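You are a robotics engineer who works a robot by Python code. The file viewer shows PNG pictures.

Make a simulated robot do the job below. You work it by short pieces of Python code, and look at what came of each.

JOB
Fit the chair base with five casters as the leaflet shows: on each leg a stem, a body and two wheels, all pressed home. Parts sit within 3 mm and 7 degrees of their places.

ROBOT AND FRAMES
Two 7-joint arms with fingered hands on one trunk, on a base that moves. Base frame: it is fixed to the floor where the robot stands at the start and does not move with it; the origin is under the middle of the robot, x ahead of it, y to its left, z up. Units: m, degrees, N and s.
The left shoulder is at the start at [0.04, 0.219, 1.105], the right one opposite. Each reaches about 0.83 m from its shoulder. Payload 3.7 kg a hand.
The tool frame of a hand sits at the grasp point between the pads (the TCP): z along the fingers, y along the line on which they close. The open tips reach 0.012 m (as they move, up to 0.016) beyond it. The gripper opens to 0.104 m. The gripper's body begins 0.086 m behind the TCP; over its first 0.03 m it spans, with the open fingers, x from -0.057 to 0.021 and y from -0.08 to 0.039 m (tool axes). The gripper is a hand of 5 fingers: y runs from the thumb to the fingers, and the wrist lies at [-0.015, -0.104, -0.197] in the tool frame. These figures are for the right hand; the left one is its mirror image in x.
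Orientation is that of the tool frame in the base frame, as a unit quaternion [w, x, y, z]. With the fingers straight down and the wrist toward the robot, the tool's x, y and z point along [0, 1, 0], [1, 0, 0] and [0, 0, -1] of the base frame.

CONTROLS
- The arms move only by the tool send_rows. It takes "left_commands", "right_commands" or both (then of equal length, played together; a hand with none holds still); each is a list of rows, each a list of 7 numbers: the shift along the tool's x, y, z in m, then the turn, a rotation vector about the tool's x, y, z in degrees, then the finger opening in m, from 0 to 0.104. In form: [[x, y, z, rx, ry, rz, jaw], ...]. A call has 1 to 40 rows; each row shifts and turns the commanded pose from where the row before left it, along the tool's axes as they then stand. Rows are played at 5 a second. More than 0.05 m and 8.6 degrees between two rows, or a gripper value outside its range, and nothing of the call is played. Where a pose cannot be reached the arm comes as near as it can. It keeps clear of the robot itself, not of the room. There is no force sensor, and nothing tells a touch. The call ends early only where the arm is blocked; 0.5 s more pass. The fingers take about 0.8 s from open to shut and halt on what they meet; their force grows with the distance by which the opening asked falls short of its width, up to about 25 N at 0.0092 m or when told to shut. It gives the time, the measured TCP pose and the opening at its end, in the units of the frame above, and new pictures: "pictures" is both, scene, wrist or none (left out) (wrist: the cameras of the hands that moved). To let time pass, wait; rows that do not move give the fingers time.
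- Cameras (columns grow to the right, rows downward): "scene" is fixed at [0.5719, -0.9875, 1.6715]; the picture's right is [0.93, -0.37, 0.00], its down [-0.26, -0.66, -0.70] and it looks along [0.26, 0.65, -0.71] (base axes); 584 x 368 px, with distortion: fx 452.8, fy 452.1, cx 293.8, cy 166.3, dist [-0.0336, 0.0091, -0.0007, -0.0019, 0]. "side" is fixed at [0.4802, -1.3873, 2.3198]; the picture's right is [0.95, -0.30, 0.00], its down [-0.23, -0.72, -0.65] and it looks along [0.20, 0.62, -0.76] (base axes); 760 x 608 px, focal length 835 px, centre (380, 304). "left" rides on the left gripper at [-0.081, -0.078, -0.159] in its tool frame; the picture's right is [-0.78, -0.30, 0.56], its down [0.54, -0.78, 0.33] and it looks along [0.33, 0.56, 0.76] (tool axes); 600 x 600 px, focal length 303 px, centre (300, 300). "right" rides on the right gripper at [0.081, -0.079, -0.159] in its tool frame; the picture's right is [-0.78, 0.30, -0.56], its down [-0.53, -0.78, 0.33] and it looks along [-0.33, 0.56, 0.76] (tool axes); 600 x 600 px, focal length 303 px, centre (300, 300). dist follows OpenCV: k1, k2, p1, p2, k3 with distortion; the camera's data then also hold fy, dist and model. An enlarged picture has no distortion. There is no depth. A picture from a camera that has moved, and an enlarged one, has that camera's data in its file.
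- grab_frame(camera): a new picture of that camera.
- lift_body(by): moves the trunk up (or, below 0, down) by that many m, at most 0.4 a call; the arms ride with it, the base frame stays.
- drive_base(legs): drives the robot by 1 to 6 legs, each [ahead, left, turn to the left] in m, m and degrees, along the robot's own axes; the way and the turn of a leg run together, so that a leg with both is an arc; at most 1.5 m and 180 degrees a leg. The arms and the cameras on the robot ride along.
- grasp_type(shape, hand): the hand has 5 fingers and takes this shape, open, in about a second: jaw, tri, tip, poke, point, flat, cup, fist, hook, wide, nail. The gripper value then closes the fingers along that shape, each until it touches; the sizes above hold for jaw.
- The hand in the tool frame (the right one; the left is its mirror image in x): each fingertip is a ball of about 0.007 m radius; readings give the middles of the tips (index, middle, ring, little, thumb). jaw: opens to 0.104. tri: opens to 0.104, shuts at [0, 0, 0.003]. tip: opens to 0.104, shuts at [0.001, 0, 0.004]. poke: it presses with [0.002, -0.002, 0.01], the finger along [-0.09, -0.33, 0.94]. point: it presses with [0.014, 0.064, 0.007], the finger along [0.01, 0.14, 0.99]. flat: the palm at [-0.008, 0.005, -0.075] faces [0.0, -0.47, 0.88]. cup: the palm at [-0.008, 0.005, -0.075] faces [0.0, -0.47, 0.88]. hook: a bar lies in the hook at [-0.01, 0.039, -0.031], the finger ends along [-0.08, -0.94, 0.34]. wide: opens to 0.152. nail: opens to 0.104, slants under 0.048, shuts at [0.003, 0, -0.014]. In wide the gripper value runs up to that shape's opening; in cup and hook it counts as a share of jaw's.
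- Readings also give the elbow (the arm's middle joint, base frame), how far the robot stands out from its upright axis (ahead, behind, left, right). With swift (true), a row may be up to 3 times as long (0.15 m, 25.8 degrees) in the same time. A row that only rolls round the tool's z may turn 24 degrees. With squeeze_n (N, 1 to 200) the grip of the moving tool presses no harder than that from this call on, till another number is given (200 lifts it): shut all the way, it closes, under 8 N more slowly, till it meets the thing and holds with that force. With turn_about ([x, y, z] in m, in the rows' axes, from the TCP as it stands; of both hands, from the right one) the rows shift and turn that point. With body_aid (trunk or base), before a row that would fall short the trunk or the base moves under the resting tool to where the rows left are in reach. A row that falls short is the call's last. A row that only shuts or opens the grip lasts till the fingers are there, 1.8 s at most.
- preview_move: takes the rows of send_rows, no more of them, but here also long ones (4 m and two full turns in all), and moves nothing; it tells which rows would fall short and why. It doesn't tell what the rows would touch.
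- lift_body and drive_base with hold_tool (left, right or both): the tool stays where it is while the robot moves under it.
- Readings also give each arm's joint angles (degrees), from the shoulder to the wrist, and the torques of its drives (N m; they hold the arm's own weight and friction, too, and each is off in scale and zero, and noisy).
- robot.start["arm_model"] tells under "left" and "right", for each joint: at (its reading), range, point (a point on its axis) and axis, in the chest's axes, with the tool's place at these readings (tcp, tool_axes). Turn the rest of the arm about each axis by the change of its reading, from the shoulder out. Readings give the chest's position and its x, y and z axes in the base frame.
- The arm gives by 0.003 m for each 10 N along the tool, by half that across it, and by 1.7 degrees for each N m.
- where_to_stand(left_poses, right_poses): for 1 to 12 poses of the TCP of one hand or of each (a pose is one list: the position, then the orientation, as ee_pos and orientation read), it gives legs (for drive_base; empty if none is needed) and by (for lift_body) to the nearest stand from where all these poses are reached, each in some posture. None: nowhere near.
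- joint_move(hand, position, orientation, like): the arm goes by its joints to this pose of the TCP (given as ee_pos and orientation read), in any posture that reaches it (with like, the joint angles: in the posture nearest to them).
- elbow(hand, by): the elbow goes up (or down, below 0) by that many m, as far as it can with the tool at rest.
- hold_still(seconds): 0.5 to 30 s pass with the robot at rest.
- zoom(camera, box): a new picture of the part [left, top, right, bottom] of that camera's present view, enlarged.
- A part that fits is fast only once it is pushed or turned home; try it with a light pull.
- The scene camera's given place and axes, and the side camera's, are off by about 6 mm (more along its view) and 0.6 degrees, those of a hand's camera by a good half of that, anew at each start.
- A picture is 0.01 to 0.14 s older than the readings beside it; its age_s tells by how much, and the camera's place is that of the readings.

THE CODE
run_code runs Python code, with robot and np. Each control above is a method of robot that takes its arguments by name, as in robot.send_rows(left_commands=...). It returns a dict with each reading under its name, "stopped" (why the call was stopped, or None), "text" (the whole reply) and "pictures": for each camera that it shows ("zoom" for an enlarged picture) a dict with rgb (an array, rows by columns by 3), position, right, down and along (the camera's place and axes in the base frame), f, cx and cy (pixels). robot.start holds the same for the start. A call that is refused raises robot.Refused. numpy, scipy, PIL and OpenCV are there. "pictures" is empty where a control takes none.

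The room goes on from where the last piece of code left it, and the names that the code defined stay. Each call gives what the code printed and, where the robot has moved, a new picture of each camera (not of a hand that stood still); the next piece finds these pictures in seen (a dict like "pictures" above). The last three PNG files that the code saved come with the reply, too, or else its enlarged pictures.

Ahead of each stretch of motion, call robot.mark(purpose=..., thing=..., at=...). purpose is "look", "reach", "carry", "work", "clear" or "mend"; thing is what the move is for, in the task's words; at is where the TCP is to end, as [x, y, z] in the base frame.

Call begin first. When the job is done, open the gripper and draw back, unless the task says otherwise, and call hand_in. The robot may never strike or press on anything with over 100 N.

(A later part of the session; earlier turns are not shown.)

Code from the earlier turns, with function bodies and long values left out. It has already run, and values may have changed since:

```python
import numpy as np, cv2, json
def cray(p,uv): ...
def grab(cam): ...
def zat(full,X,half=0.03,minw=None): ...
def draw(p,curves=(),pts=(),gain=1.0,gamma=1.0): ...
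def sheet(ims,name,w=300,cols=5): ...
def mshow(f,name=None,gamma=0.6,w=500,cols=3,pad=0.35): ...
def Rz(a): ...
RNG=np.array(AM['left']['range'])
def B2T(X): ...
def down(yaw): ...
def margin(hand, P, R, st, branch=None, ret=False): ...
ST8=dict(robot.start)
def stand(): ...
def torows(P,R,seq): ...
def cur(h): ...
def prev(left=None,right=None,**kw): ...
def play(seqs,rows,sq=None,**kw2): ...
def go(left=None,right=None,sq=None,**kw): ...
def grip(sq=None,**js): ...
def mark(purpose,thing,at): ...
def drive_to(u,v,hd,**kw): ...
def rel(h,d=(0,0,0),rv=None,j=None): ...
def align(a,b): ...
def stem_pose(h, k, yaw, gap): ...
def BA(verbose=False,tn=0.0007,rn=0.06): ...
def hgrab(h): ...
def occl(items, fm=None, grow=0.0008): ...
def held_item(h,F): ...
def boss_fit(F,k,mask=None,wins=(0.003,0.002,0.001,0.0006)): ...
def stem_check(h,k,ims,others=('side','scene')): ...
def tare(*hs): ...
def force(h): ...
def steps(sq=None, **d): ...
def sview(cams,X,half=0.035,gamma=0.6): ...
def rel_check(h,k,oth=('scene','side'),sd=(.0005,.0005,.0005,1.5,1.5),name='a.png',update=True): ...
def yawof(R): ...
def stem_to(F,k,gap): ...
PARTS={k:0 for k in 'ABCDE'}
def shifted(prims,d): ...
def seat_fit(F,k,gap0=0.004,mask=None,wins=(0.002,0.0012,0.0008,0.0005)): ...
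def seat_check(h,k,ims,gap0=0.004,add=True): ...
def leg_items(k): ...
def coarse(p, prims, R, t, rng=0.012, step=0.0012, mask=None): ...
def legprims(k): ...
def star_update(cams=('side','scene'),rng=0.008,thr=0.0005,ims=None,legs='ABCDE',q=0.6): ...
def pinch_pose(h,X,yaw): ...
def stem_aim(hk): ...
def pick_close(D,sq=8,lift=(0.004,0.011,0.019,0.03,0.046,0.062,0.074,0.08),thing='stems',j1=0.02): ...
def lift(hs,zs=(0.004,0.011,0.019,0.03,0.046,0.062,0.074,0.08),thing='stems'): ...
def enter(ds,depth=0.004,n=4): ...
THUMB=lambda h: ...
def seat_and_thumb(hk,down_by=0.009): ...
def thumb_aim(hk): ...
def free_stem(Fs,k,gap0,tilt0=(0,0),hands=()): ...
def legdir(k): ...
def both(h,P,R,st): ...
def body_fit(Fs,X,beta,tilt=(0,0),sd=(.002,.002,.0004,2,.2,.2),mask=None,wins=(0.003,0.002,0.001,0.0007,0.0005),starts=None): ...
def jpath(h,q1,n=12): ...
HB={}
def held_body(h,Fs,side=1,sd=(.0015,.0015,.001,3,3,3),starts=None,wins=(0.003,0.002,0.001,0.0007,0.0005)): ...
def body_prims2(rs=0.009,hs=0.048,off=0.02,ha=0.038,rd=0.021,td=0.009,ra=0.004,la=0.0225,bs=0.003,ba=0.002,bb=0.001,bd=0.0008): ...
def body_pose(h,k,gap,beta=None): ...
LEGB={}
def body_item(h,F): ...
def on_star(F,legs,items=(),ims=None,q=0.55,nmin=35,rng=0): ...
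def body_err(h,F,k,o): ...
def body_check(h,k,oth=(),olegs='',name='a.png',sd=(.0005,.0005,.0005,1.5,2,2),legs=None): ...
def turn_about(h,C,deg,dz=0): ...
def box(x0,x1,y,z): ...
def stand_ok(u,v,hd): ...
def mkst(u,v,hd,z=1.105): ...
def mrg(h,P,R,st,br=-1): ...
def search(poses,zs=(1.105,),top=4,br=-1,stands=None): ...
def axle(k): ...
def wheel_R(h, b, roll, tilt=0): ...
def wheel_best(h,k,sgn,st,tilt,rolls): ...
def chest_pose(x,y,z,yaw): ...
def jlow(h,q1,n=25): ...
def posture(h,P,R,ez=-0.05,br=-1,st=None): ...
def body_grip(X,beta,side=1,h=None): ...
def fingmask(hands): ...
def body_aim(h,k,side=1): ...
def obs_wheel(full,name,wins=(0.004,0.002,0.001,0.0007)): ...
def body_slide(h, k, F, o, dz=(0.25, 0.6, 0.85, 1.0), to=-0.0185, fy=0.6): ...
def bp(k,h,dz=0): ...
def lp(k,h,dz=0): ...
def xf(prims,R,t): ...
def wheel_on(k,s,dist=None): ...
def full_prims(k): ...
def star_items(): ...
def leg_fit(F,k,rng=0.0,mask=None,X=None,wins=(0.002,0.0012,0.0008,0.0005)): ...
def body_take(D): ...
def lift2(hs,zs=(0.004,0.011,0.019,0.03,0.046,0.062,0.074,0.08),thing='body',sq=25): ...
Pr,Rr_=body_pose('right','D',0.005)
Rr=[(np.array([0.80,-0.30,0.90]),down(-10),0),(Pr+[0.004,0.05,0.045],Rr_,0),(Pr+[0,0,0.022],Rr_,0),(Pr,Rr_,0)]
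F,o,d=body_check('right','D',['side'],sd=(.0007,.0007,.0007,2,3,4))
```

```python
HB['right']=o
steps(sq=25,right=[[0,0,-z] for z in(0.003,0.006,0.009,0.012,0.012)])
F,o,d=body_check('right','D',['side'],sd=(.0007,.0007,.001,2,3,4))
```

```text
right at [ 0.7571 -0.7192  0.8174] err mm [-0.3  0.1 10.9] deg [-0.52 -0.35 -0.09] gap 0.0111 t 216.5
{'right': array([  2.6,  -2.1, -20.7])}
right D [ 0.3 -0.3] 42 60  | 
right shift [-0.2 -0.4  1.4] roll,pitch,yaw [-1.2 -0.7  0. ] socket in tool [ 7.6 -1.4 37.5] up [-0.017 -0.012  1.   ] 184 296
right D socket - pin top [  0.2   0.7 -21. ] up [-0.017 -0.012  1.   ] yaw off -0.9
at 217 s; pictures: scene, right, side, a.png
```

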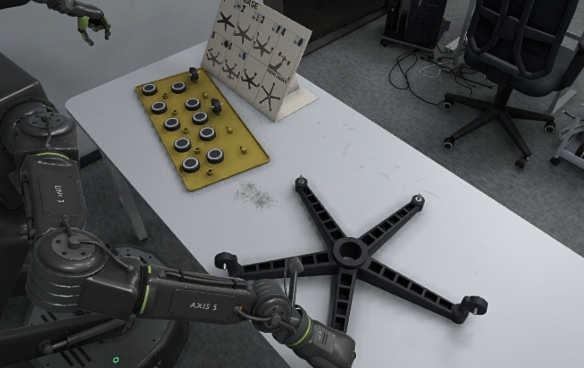

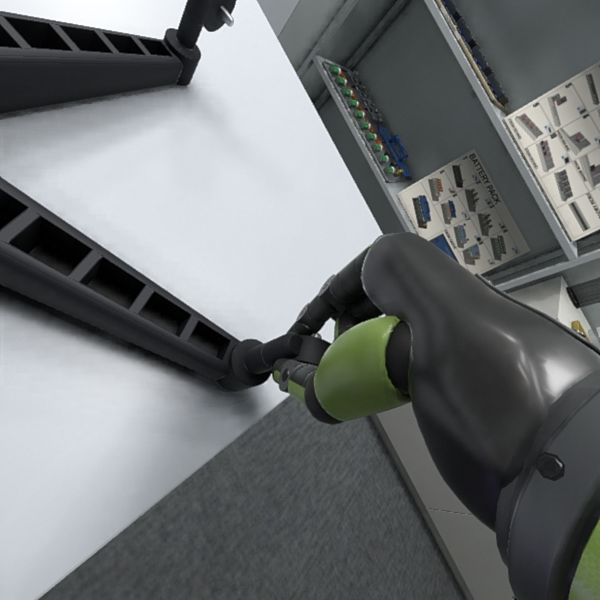

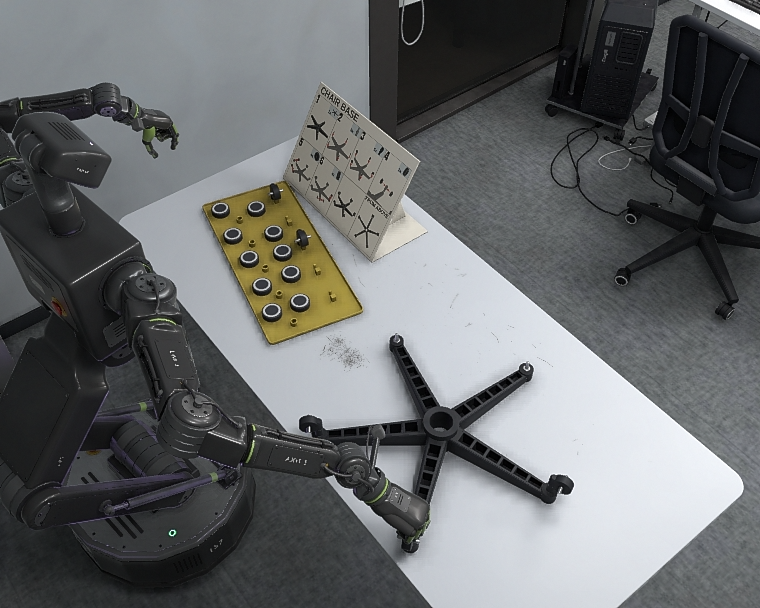

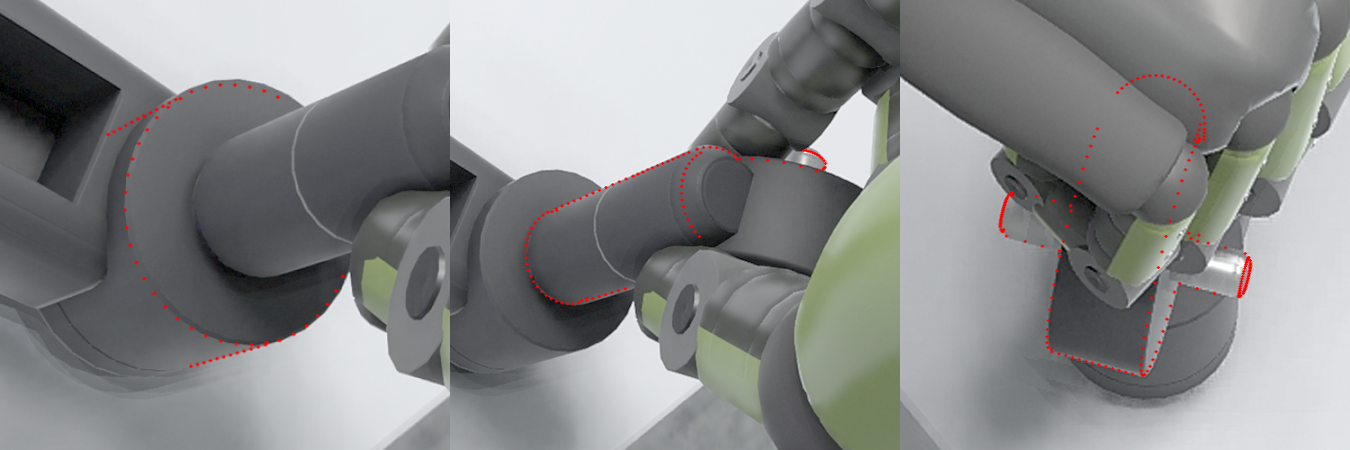

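```python
HB['right']=o
steps(sq=25,right=[[0,0,z] for z in(0.005,0.010,0.0145,0.0145)])
F,o,d=body_check('right','D',['side'],sd=(.0007,.0007,.001,2,3,4))
Pr=bp(2,'right',0.022)[1]; Pl,Rl_=bp(4,'left',0.022)[1:]; print(Pr,Pl,cur('left')[0],yawof(cur('left')[1]))
```

```text
right at [ 0.7582 -0.7194  0.8198] err mm [ 0.8 -0.1 -1.2] deg [-0.23  0.33  0.04] gap 0.011 t 217.7
{'right': array([-2. ,  1.8, 12.3])}
right D [ 0.3 -0.7] 36 60  | 
right shift [ 0.2  0.1 -1.7] roll,pitch,yaw [-0.1 -0.1  0.6] socket in tool [ 7.8 -1.5 39.2] up [-0.004 -0.014  1.   ] 177 302
right D socket - pin top [  0.2   1.4 -19.5] up [-0.004 -0.014  1.   ] yaw off -0.1
[0.7592 0.1692 0.8097] [0.7321 0.369  0.8097] [0.4724 0.4454 0.9201] 22.842194561052413
at 218 s; pictures: scene, right, side, a.png
```

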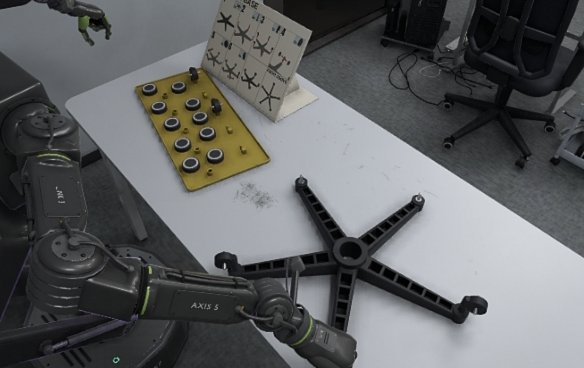

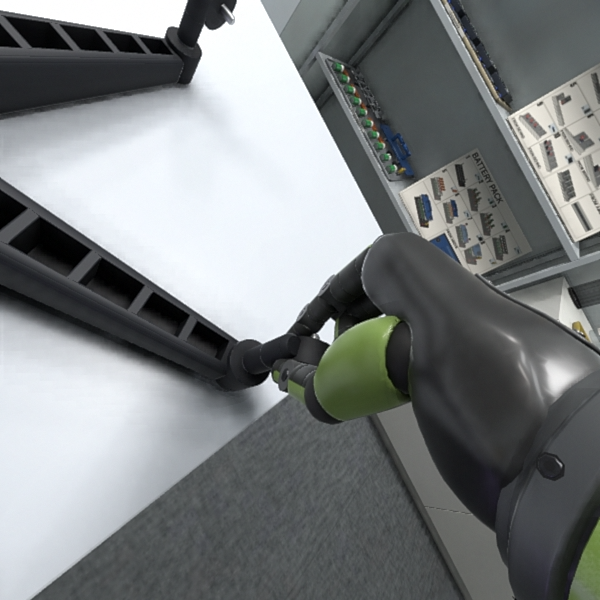

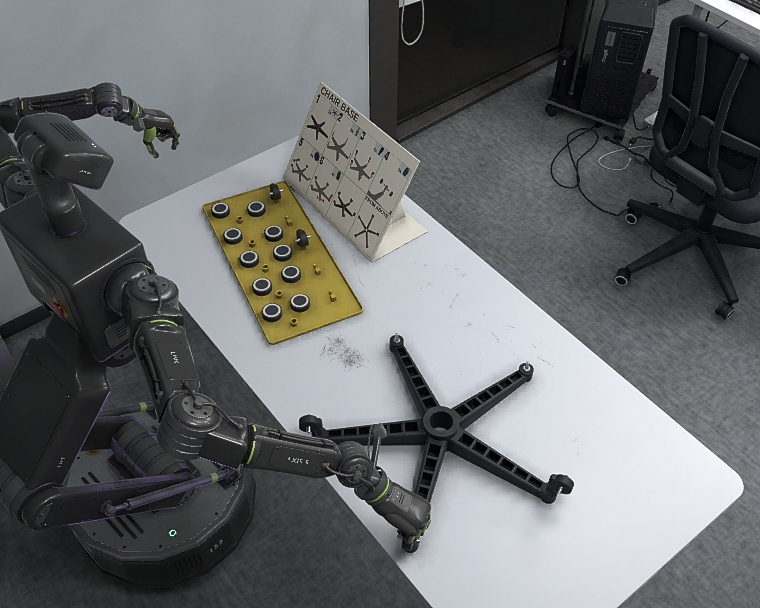

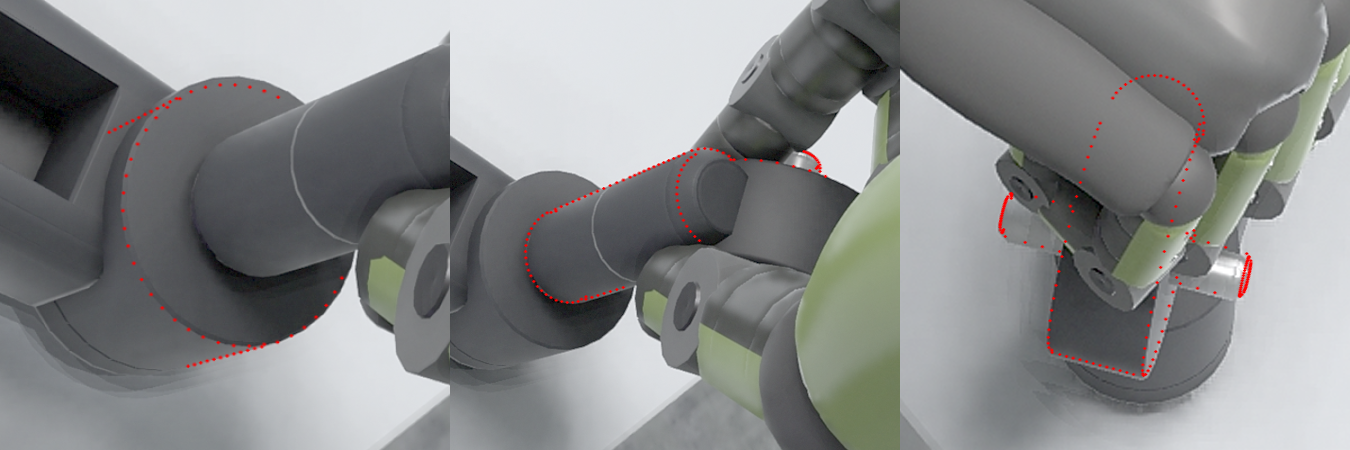

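```python
P,R=cur('right'); mark('clear','body',P+[0,0,0.07])
seqs={'right':[rel('right',(0,0,-0.005),j=0)]}; play(seqs,{'right':torows(*cur('right'),seqs['right'])})
grip(right=0.036); LEGB['D']=(legdir('D')-0.5,0.002); PARTS['D']=2; HB.pop('right')
P,R=cur('right')
Rr=[(P+[0,0,0.045],R,0.038),(P+[0.01,0.08,0.085],R,0.038),(np.array([0.80,-0.30,0.90]),down(-10),0.038),(np.array([0.78,0.03,0.895]),down(8),0.038)]
Ll=[(Pl+[-0.04,0.01,0.075],Rl_,0.038),(Pl+[0,0,0.035],Rl_,0.038),(Pl,Rl_,0.038)]
r=prev(Ll,Rr,dec=6)
if 'every row' in r['text']:
    mark('reach','body',Pl-[0,0,0.022]); go(Ll,Rr,dec=6)
    d,f=body_aim('left',4); mshow(f,'a.png',cols=1)
```

```text
right at [ 0.7565 -0.7187  0.8189] err mm [-0.9  0.6  2.9] deg [-0.33  0.27 -0.11] gap 0.011 t 218.1
right at [ 0.7569 -0.72    0.8193] err mm [-0.5 -0.7  3.3] deg [-0.33  0.27 -0.11] gap 0.0386 t 219.4
24 rows: every row is in reach
left fingertips at the last pose, as now bent (base frame): [[0.757, 0.373, 0.806], [0.726, 0.378, 0.857], [0.721, 0.393, 0.866], [0.719, 0.404, 0.872], [0.705, 0.366, 0.808]]
right fingertips at the last pose, as now bent (base frame): [[0.805, 0.034, 0.89], [0.777, 0.023, 0.942], [0.777, 0.006, 0.951], [0.777, -0.006, 0.957], [0.753, 0.027, 0.891]]
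left at [0.7312 0.3706 0.8114] err mm [-0.9  1.6  1.7] deg [ 0.09 -0.08  0.23] gap 0.0391 t 225.3
right at [0.7793 0.03   0.8946] err mm [-0.7  0.  -0.4] deg [-0.4  -0.11  0.03] gap 0.0395 t 225.3
left wf4(0.3,0.4)
left [  0.7324   0.3711   0.7463 -82.7615   0.0004   0.0739] [ 0.5  0.1 -0. ] 195 240 move [  2.1  -0.5 -24. ] yaw -0.9
at 225 s; pictures: scene, right, left, side, a.png
```

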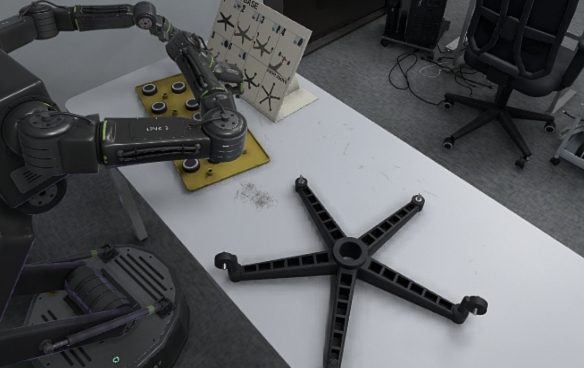

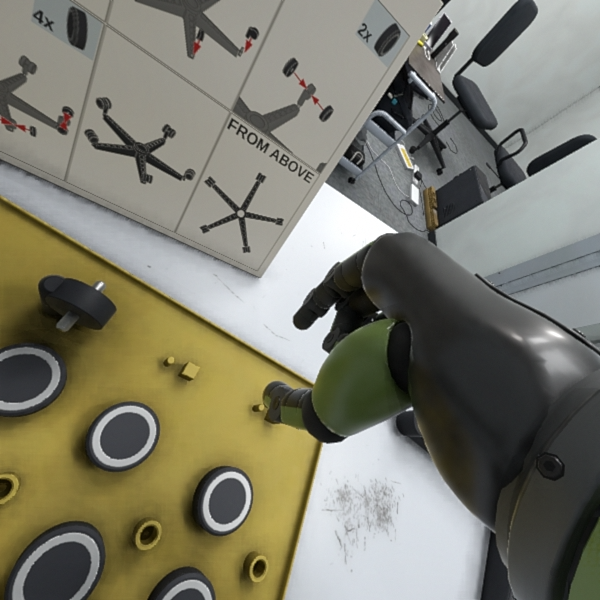

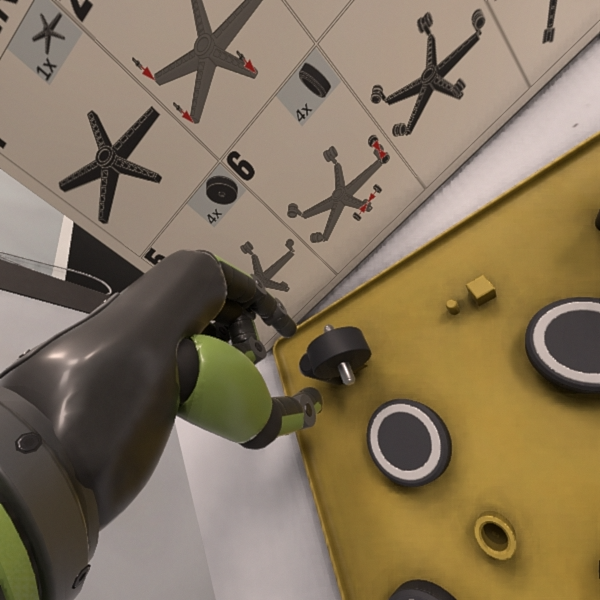

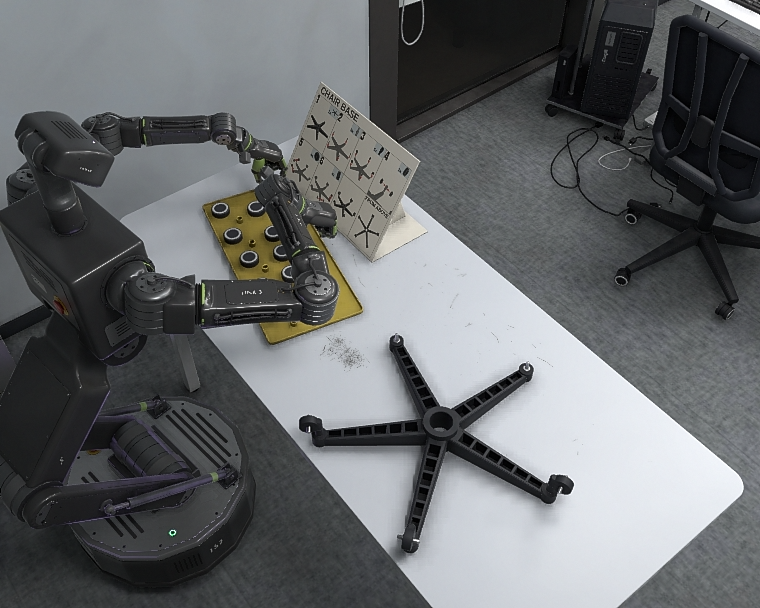

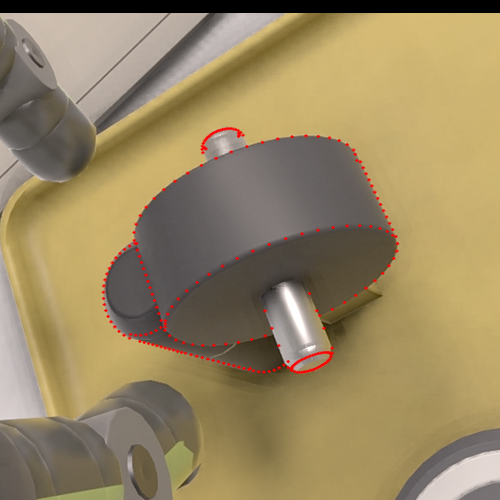

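```python
body_take({'left':d})
o,f=held_body('left',[hgrab('left')]); HB['left']=o; ims=mshow(f)
# stands for the last two bodies
A_l=[lp('A','left'),lp('A','left',0.06)]; B_r=[lp('B','right'),lp('B','right',0.06)]
sts=[(u,v,hd) for u in(0.24,0.27,0.30,0.33) for v in np.arange(-0.92,-0.4,0.04) for hd in range(-30,70,5)]
sts=[s for s in sts if stand_ok(*s)]
print(search(A_l+B_r,stands=sts,top=8)); print(search(A_l,stands=sts,top=5)); print(search(B_r,stands=sts,top=5))
sheet(ims,'a.png',500,1)
```

```text
left at [0.734 0.371 0.786] err mm [-0.2  2.5  0.2] deg [ 0.09 -0.08  0.23] gap 0.0124 t 227.9
left [[-2.2, 12.3, 4.1], [0.1, -13.6, 3.4]]
left shift [-0.4 -0.3  0.9] roll,pitch,yaw [-0.6  0.1 -2.4] socket in tool [ 1.8 -0.8 40.5] up [ 0.01  -0.003  1.   ] 156 194
[(17, 0.33, -0.6, 25.0, 1.105), (17, 0.33, -0.64, 25.0, 1.105), (17, 0.33, -0.64, 20.0, 1.105), (17, 0.33, -0.68, 20.0, 1.105), (16, 0.33, -0.68, 25.0, 1.105), (15, 0.33, -0.72, 25.0, 1.105), (14, 0.33, -0.56, 25.0, 1.105), (14, 0.33, -0.6, 20.0, 1.105)]
[(34, 0.3, -0.88, -20.0, 1.105), (34, 0.27, -0.88, -30.0, 1.105), (33, 0.27, -0.8, -30.0, 1.105), (33, 0.27, -0.84, -30.0, 1.105), (33, 0.27, -0.88, -25.0, 1.105)]
[(53, 0.3, -0.84, 60.0, 1.105), (53, 0.3, -0.88, 60.0, 1.105), (52, 0.33, -0.84, 45.0, 1.105), (52, 0.3, -0.88, 55.0, 1.105), (52, 0.27, -0.88, 65.0, 1.105)]
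at 228 s; pictures: scene, left, side, a.png
```

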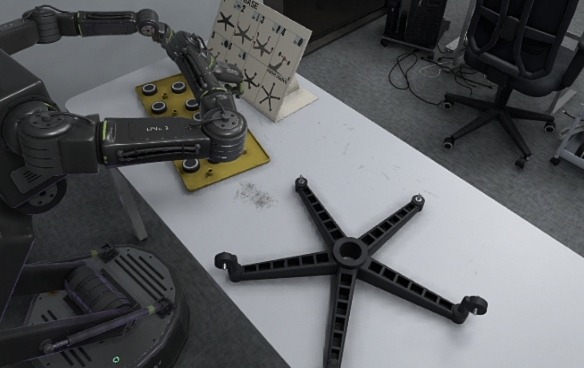

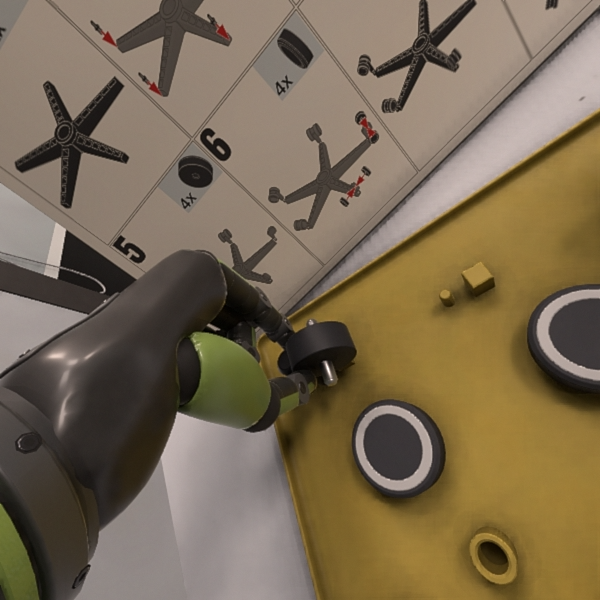

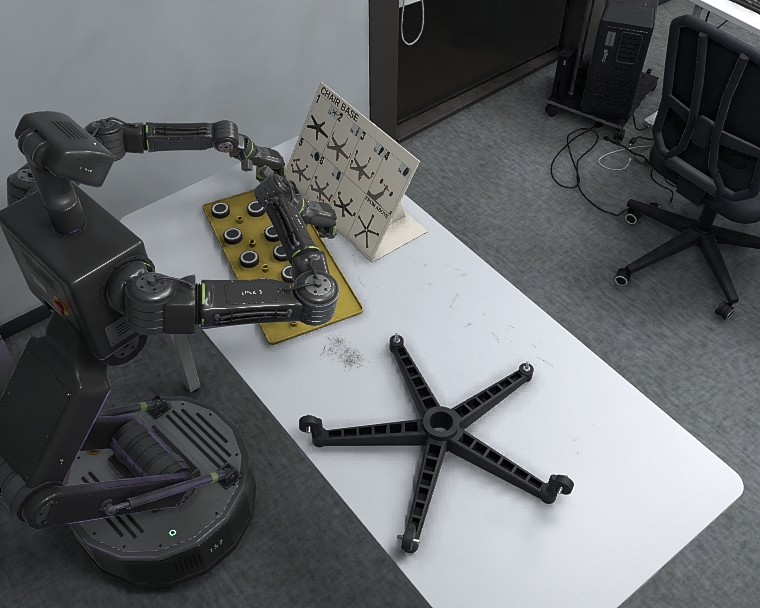

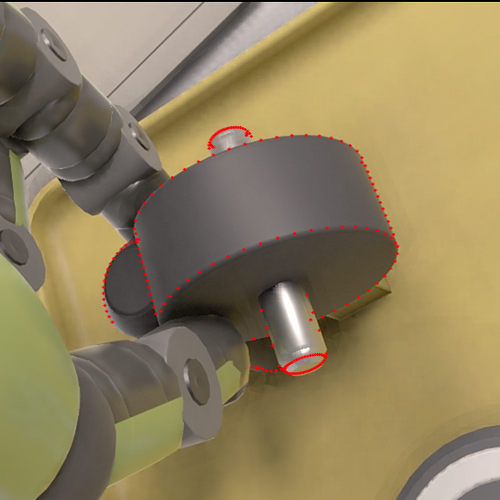

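```python
lift2(['left'],zs=(0.003,0.009,0.018,0.03,0.046))
P,R=cur('left'); Pr,Rr_=bp(2,'right',0.022)[1:]
Ll=[(P+[-0.01,0.01,0.04],R,0),(np.array([0.66,0.42,0.90]),down(0),0)]
Rr=[(Pr+[0.003,-0.02,0.06],Rr_,0.038),(Pr+[0,0,0.025],Rr_,0.038),(Pr,Rr_,0.038)]
r=prev(Ll,Rr,dec=6)
if 'every row' in r['text']:
    mark('reach','body',Pr-[0,0,0.022]); go(Ll,Rr,dec=6)
    d,f=body_aim('right',2); ims=mshow(f)
    o,f=held_body('left',[hgrab('left')],sd=(.001,.001,.001,2,3,3)); HB['left']=o; ims+=mshow(f); sheet(ims,'a.png',500,2)
```

```text
left at [0.7333 0.369  0.832 ] err mm [-0.9  0.5  0.2] deg [ 0.09 -0.08  0.23] gap 0.0111 t 230.3
9 rows: every row is in reach
left fingertips at the last pose, as now bent (base frame): [[0.671, 0.42, 0.896], [0.656, 0.43, 0.958], [0.655, 0.446, 0.965], [0.653, 0.458, 0.97], [0.646, 0.421, 0.898]]
right fingertips at the last pose, as now bent (base frame): [[0.785, 0.173, 0.804], [0.756, 0.161, 0.855], [0.756, 0.144, 0.863], [0.756, 0.132, 0.87], [0.732, 0.166, 0.805]]
left at [0.6582 0.4191 0.8994] err mm [-1.8 -0.9 -0.6] deg [-0.08 -0.08  0.16] gap 0.0111 t 233.2
right at [0.7585 0.1702 0.8087] err mm [-0.8  1.  -1.2] deg [-0.4  -0.11 -0.11] gap 0.0395 t 233.2
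right wf1(0.1,0.1) wf2(0.1,-0.0) wf3(0.3,0.4)
right [  0.759    0.1733   0.7465 -81.9601   0.0158   0.0487] [0.2 0.5 0.1] 104 155 move [  1.2   0.3 -19.8] yaw -0.1
left shift [ 0.7  1.1 -0.2] roll,pitch,yaw [-1.4  2.4 -0. ] socket in tool [ 4.6 -0.9 40.6] up [ 0.034 -0.047  0.998] 164 192
at 233 s; pictures: scene, right, left, side, a.png
```

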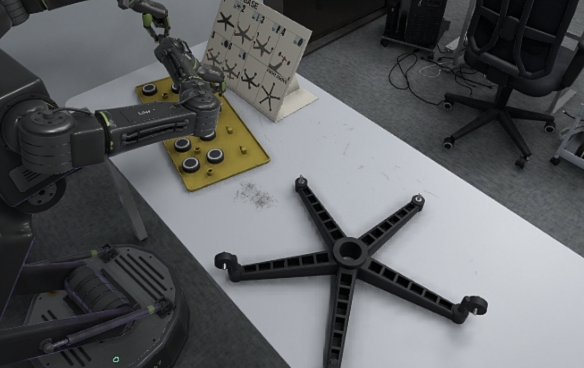

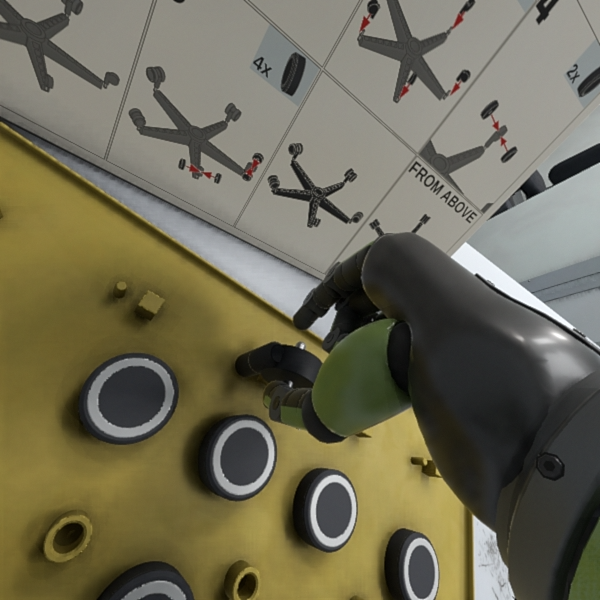

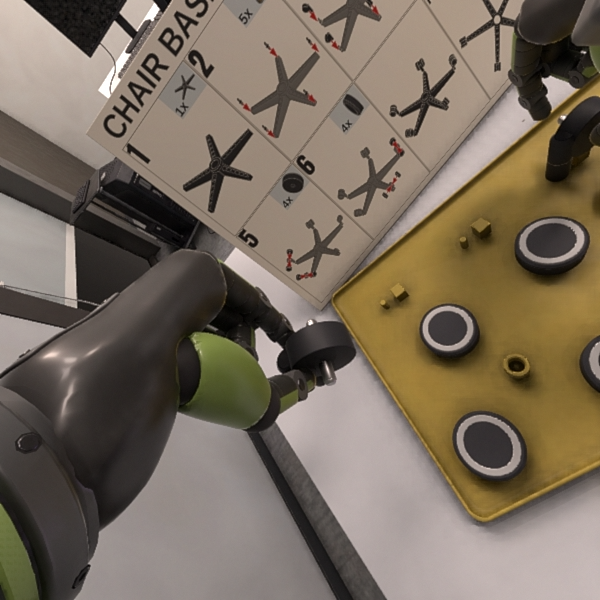

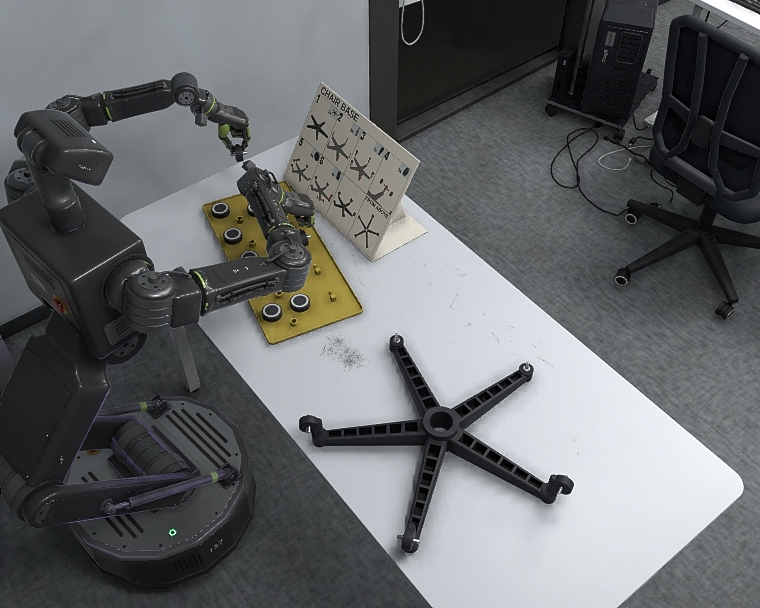

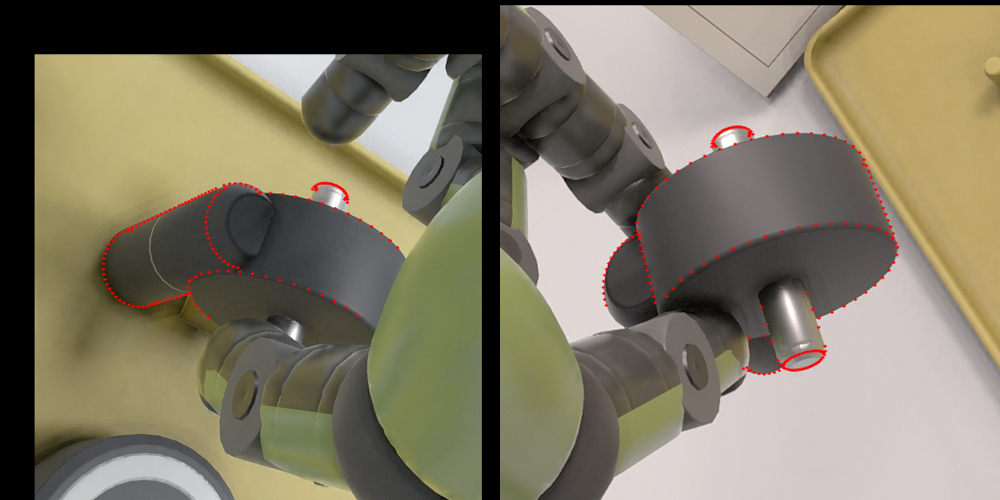

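```python
mark('reach','body',cur('right')[0]+d); body_take({'right':d})
o,f=held_body('right',[hgrab('right')]); HB['right']=o
lift2(['right'],zs=(0.003,0.009,0.018,0.03,0.048,0.066,0.078,0.082))
o,f=held_body('right',[hgrab('right')],sd=(.001,.001,.001,2,3,3)); HB['right']=o; mshow(f,'a.png',cols=1)
def hp(h,k,gap): return (h,)+body_pose(h,k,gap)
A_l=[hp('left','A',-0.03),hp('left','A',0.04)]; B_r=[hp('right','B',-0.03),hp('right','B',0.04)]
sts=[(u,v,hd) for u in(0.30,0.33) for v in np.arange(-0.8,-0.5,0.04) for hd in range(5,35,5)]
sts=[s for s in sts if stand_ok(*s)]
print(search(A_l+B_r,stands=sts,top=8,zs=(1.05,1.105,1.15,1.2)))
for h,P,R in A_l+B_r: print(h,margin(h,P,R,mkst(0.33,-0.64,20),-1,True))
print(RNG.T)
```

```text
right at [0.7598 0.1705 0.7883] err mm [-0.6  0.9 -1.7] deg [-0.4  -0.11 -0.11] gap 0.013 t 235.8
right [[1.3, 13.2, 4.3], [0.0, -12.9, 2.3]]
right shift [0.6 0.2 0.1] roll,pitch,yaw [-1.7  2.  -0.5] socket in tool [ 5.  -0.5 41.3] up [ 0.03  -0.024  0.999] 95 122
right at [0.7589 0.1715 0.8706] err mm [-1.5  1.9 -1.4] deg [-0.4  -0.11 -0.11] gap 0.0115 t 237.9
right shift [0.4 0.3 0.2] roll,pitch,yaw [-0.9  0.7 -0.3] socket in tool [ 5.8 -0.5 41. ] up [ 0.047 -0.034  0.998] 92 123
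[(17, 0.33, -0.6, 25.0, 1.15), (17, 0.33, -0.6, 20.0, 1.105), (17, 0.33, -0.64, 25.0, 1.15), (17, 0.33, -0.64, 20.0, 1.105), (17, 0.33, -0.68, 25.0, 1.2), (17, 0.33, -0.68, 25.0, 1.15), (17, 0.33, -0.68, 20.0, 1.105), (16, 0.33, -0.64, 25.0, 1.2)]
left (np.float64(19.60804044473886), array([  98.6056,    9.2457, -127.392 ,   69.0704,  133.2757,  -94.4536, -147.5115]))
left (np.float64(17.127581400589136), array([ 108.7365,    9.218 , -129.8492,   72.3056,  140.8607,  -97.8724, -148.2265]))
right (np.float64(21.140885717909413), array([  83.5865,   18.4362, -102.3502,   33.1409,  139.3807,  -69.8195,  -90.2113]))
right (np.float64(27.103554694154468), array([ 89.6697,  21.4885, -98.4606,  39.1036, 135.2683, -73.5742, -82.9461]))
[[ -66.  -23. -147.    2. -164. -115. -172.]
 [ 170.  147.  147.  144.  164.  115.  172.]]
at 238 s; pictures: scene, right, side, a.png
```

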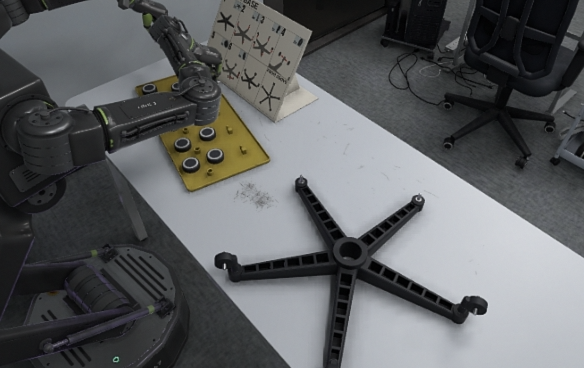

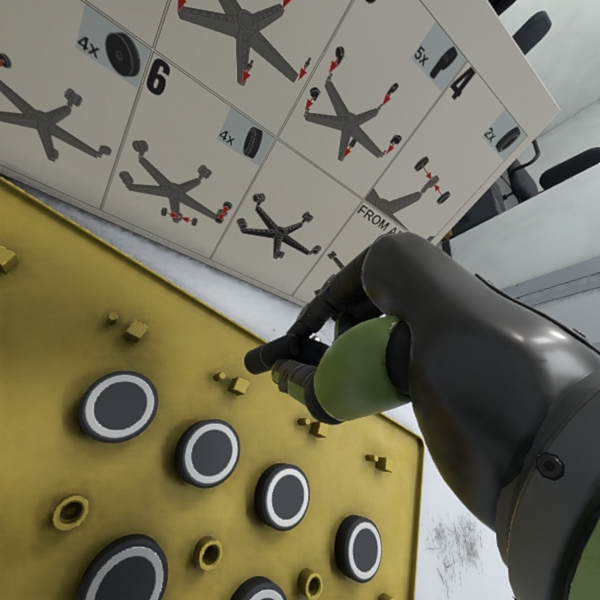

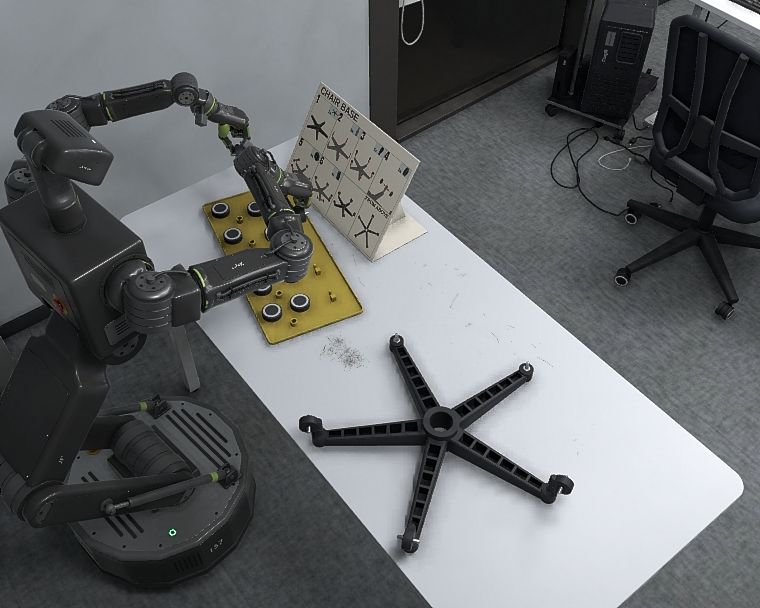

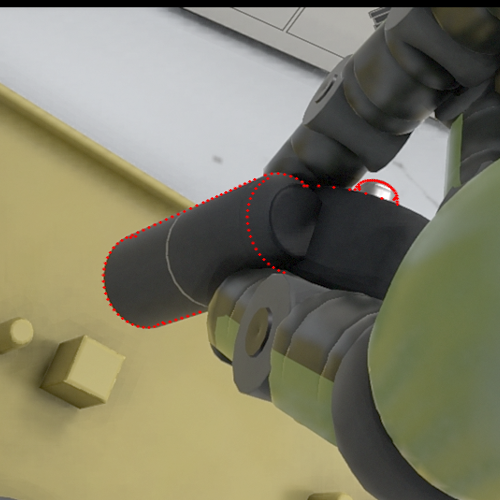

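```python
x,y,hd,cz=stand(); Rb=Rz(hd); o0=np.array([x,y,0])
print({k:v for k,v in ST8.items() if 'stand' in k or 'out' in k or 'elbow' in k})
cv=[]
for a in(0.0,0.05,0.093):
    cv.append(np.array([o0+Rb@[a,0,z] for z in np.linspace(0.74,0.95,10)]))
for z in(0.742,0.84):
    cv.append(np.array([o0+Rb@[0.093,l,z] for l in np.linspace(-0.15,0.15,10)]))
ims=[]
for c in['side','scene']:
    p=zat(grab(c),o0+Rb@[0.05,0,0.86],0.25)
    if p is not None: ims.append(draw(p,curves=cv,gamma=0.5))
sheet(ims,'a.png',800,2)
print(B2T(axle('E')[0]))
```

```text
{'left_elbow': [0.2606, 0.4325, 1.0723], 'right_elbow': [0.6755, -0.1526, 1.0441], 'stands out': [0.656, 0.376, 0.52, 0.33], "left joints allow a turn about the tool's z of": [70.0, -150.0], "right joints allow a turn about the tool's z of": [70.0, -130.0]}
[ 0.4485 -0.6151  0.8155]
at 238 s; pictures: a.png
```

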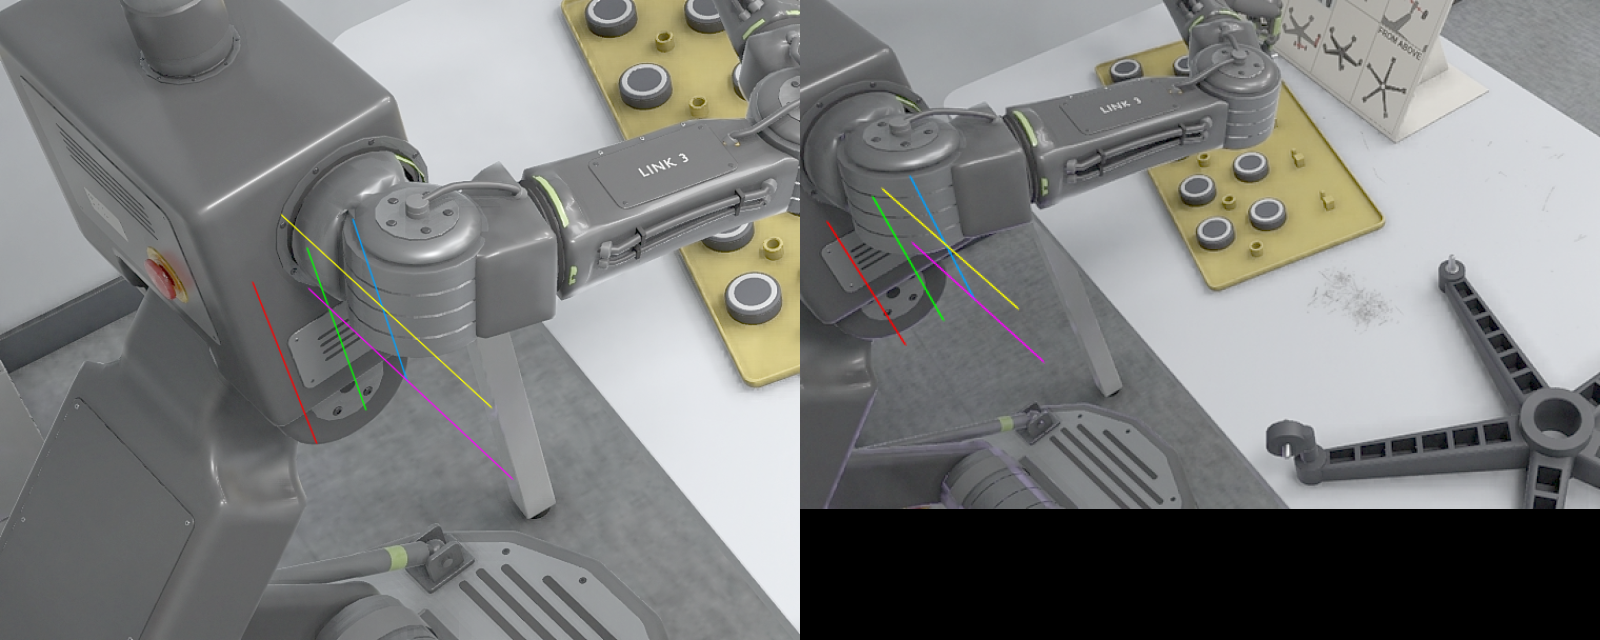

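```python
Xw=o0+Rb@[0.0,-0.1,0.85]
pa=zat(grab('side'),Xw,0.13); pb=zat(grab('scene'),Xw,0.13)
print(pa['rgb'].shape,pb['rgb'].shape)
from PIL import Image
Image.fromarray(draw(pa,gamma=0.5)).save('a.png'); Image.fromarray(draw(pb,gamma=0.5)).save('b.png')
```

```text
(608, 760, 3) (372, 584, 3)
at 238 s; pictures: a.png, b.png
```

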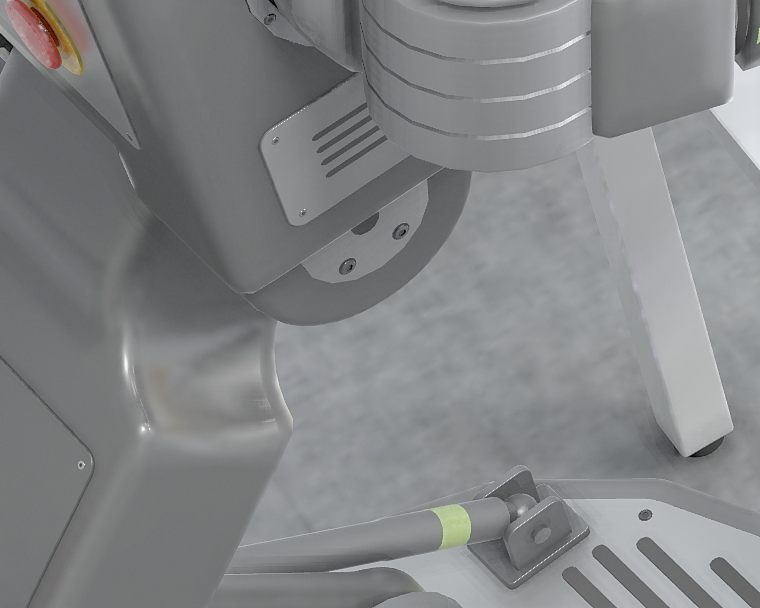

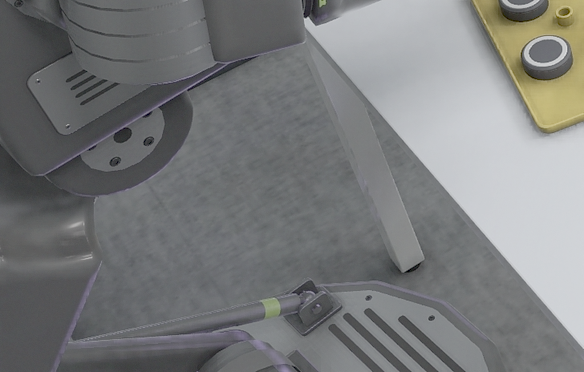

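```python
def tri2(ra,rb):
    A=np.zeros((3,3));b=np.zeros(3)
    for o,d in(ra,rb): M=np.eye(3)-np.outer(d,d);A+=M;b+=M@o
    return np.linalg.solve(A,b)
for n,ua,ub in[('bolt1',(347,266),(115,162)),('bolt2',(401,231),(148,141)),('plate',(303,213),(67,127)),('plate2',(275,140),(38,80)),('corner',(244,293),(38,176))]:
    X=tri2(cray(pa,ua),cray(pb,ub)); print(n,((X-o0)@Rb).round(3))
def onplane(p,uv,l):
    o,d=cray(p,uv); n=Rb[:,1]; t=((o0+n*l-o)@n)/(d@n); return ((o+t*d-o0)@Rb).round(3)
for l in(-0.09,-0.11):
    print(l,'centre',onplane(pb,(123,136),l),'rim',[onplane(pb,u,l) for u in((192,100),(185,135),(160,170),(120,192),(75,194))])
print([onplane(pb,u,-0.14) for u in((38,176),(150,112),(255,58))])
```

```text
bolt1 [-0.015 -0.12   0.909]
bolt2 [ 0.012 -0.123  0.912]
plate [-0.032 -0.143  0.982]
plate2 [-0.032 -0.143  1.029]
corner [-0.064 -0.133  0.948]
-0.09 centre [ 0.004 -0.09   0.899] rim [array([ 0.061, -0.09 ,  0.894]), array([ 0.044, -0.09 ,  0.865]), array([ 0.014, -0.09 ,  0.847]), array([-0.02, -0.09,  0.85]), array([-0.047, -0.09 ,  0.874])]
-0.11 centre [ 0.001 -0.11   0.917] rim [array([ 0.057, -0.11 ,  0.912]), array([ 0.04 , -0.11 ,  0.884]), array([ 0.011, -0.11 ,  0.866]), array([-0.022, -0.11 ,  0.869]), array([-0.049, -0.11 ,  0.893])]
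[array([-0.065, -0.14 ,  0.954]), array([ 0.02 , -0.14 ,  0.951]), array([ 0.106, -0.14 ,  0.942])]
at 238 s; pictures: none, as the robot has not moved
```

```python
def relpose(P,R,st_from,st_to):
    # the pose that (P,R) at stand st_from has when the robot stands at st_to
    Rt=Rz(st_to[2]-st_from[2]); return Rt@(P-np.array([st_from[0],st_from[1],0]))+[st_to[0],st_to[1],0],Rt@R
def rr(a,l,z,yaw,st=None):
    st=st or stand(); return Rz(st[2])@[a,l,0]+[st[0],st[1],z],down(yaw+st[2])
S2=mkst(0.33,-0.64,20); S1=stand()
PA,RA=body_pose('left','A',0.03); PB,RB=body_pose('right','B',0.03)
L1=[rr(0.53,0.24,0.90,-60)+(0,),rr(0.47,0.19,0.90,-120)+(0,)]; R1=[rr(0.55,-0.05,0.90,5)+(0,),rr(0.53,-0.16,0.90,55)+(0,)]
L2=[rr(0.44,0.14,0.895,-165)+(0,),relpose(PA,RA,S2,S1)+(0,)]; R2=[relpose(PB,RB,S2,S1)+(0,)]
print(cur('left')[0],cur('right')[0],[w[0].round(3) for w in L1+R1])
prev(L1,R1); prev(L1+L2,R1+R2)
```

```text
[0.66 0.42 0.9 ] [0.7604 0.1696 0.872 ] [array([0.599, 0.382, 0.9  ]), array([0.57 , 0.309, 0.9  ]), array([0.753, 0.135, 0.9  ]), array([0.787, 0.029, 0.9  ])]
15 rows: every row is in reach
left fingertips at the last pose, as now bent (base frame): [[0.568, 0.298, 0.896], [0.578, 0.313, 0.958], [0.594, 0.313, 0.965], [0.606, 0.315, 0.97], [0.569, 0.323, 0.898]]
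right fingertips at the last pose, as now bent (base frame): [[0.788, 0.043, 0.895], [0.795, 0.027, 0.958], [0.811, 0.022, 0.964], [0.823, 0.02, 0.97], [0.786, 0.018, 0.897]]
25 rows: every row is in reach
left fingertips at the last pose, as now bent (base frame): [[0.554, 0.223, 0.867], [0.574, 0.215, 0.928], [0.579, 0.199, 0.935], [0.584, 0.188, 0.939], [0.579, 0.228, 0.868]]
right fingertips at the last pose, as now bent (base frame): [[0.843, 0.103, 0.866], [0.857, 0.091, 0.929], [0.873, 0.097, 0.935], [0.884, 0.102, 0.942], [0.856, 0.082, 0.867]]
at 238 s; pictures: scene, side
```

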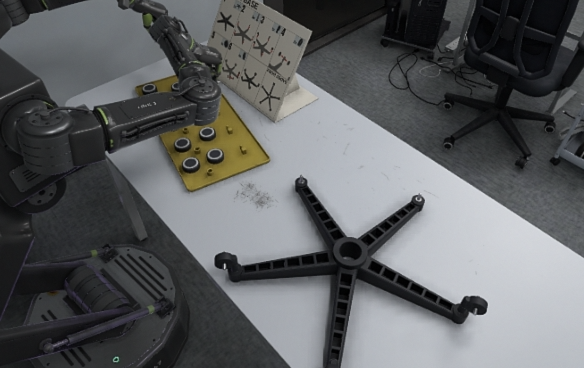

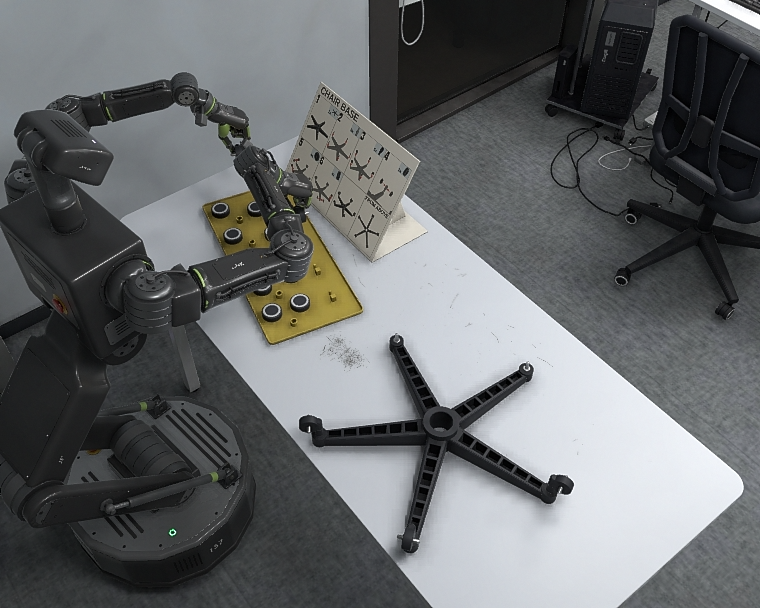

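```python
mark('carry','bodies',body_pose('right','B',0.005)[0]); go(L1,R1,sq=25); drive_to(0.33,-0.64,20)
ims=[]; star_update(('side','scene'),rng=0.003,q=0.55)
for h in('left','right'):
    o,f=held_body(h,[hgrab(h)],sd=(.001,.001,.001,2,3,3)); HB[h]=o; ims+=mshow(f)
sheet(ims,'a.png',500,2)
PA,RA=body_pose('left','A',0.005); PB,RB=body_pose('right','B',0.005)
L2=[rr(0.44,0.14,0.895,-165)+(0,),(PA+[0,0,0.025],RA,0),(PA,RA,0)]; R2=[(PB+[-0.01,-0.01,0.045],RB,0),(PB+[0,0,0.02],RB,0),(PB,RB,0)]
prev(L2,R2,dec=6); print(ST8['left_joint angles'],ST8['right_joint angles'])
```

```text
left at [0.5707 0.3092 0.9   ] err mm [ 1. -0.  0.] deg [-0.11  0.12  0.19] gap 0.0111 t 242.0
right at [0.7868 0.029  0.8991] err mm [-0.6  0.3 -0.9] deg [-0.22  0.13 -0.08] gap 0.0115 t 242.0
stand uv [ 0.3274 -0.6354  1.1081] 19.9
side A [0.4 0.3] 158 283  | side B [ 0.8 -2.1] 98 283 x | side C [0.1 0.1] 164 300 x | side D [-0.3  0.2] 188 276  | side E [-0.6 -0.6] 112 299 x | scene A [0.4 0.5] 143 282 x | scene B [-0.1 -0. ] 141 282 x | scene C [3.8 0.8] 135 299 x | scene E [-3.3 -3.4] 92 297 x | 
star moved [0.4 0.2 0.3 0.4 0.5] turn -0.08 resid [0.2 0.2]
left shift [-0.1 -0.  -0. ] roll,pitch,yaw [-0.3  1.1  1.7] socket in tool [ 5.2 -1.1 40.5] up [-0.07  -0.023  0.997] 170 190
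right shift [-1.6 -0.1 -0.1] roll,pitch,yaw [ 0.5 -2.4 -1. ] socket in tool [ 5.7 -0.7 41.3] up [0.017 0.038 0.999] 83 116
15 rows: every row is in reach
left fingertips at the last pose, as now bent (base frame): [[0.88, -0.234, 0.842], [0.898, -0.247, 0.903], [0.9, -0.263, 0.909], [0.903, -0.275, 0.913], [0.905, -0.232, 0.843]]
right fingertips at the last pose, as now bent (base frame): [[1.149, -0.392, 0.843], [1.164, -0.404, 0.906], [1.181, -0.401, 0.912], [1.192, -0.396, 0.918], [1.16, -0.414, 0.843]]
[75.9, 42.1, -68.3, 78.3, 114.3, -95.5, -81.6] [75.0, 47.5, -70.4, 94.3, 87.7, -62.8, -11.8]
at 245 s; pictures: scene, right, left, side, a.png
```

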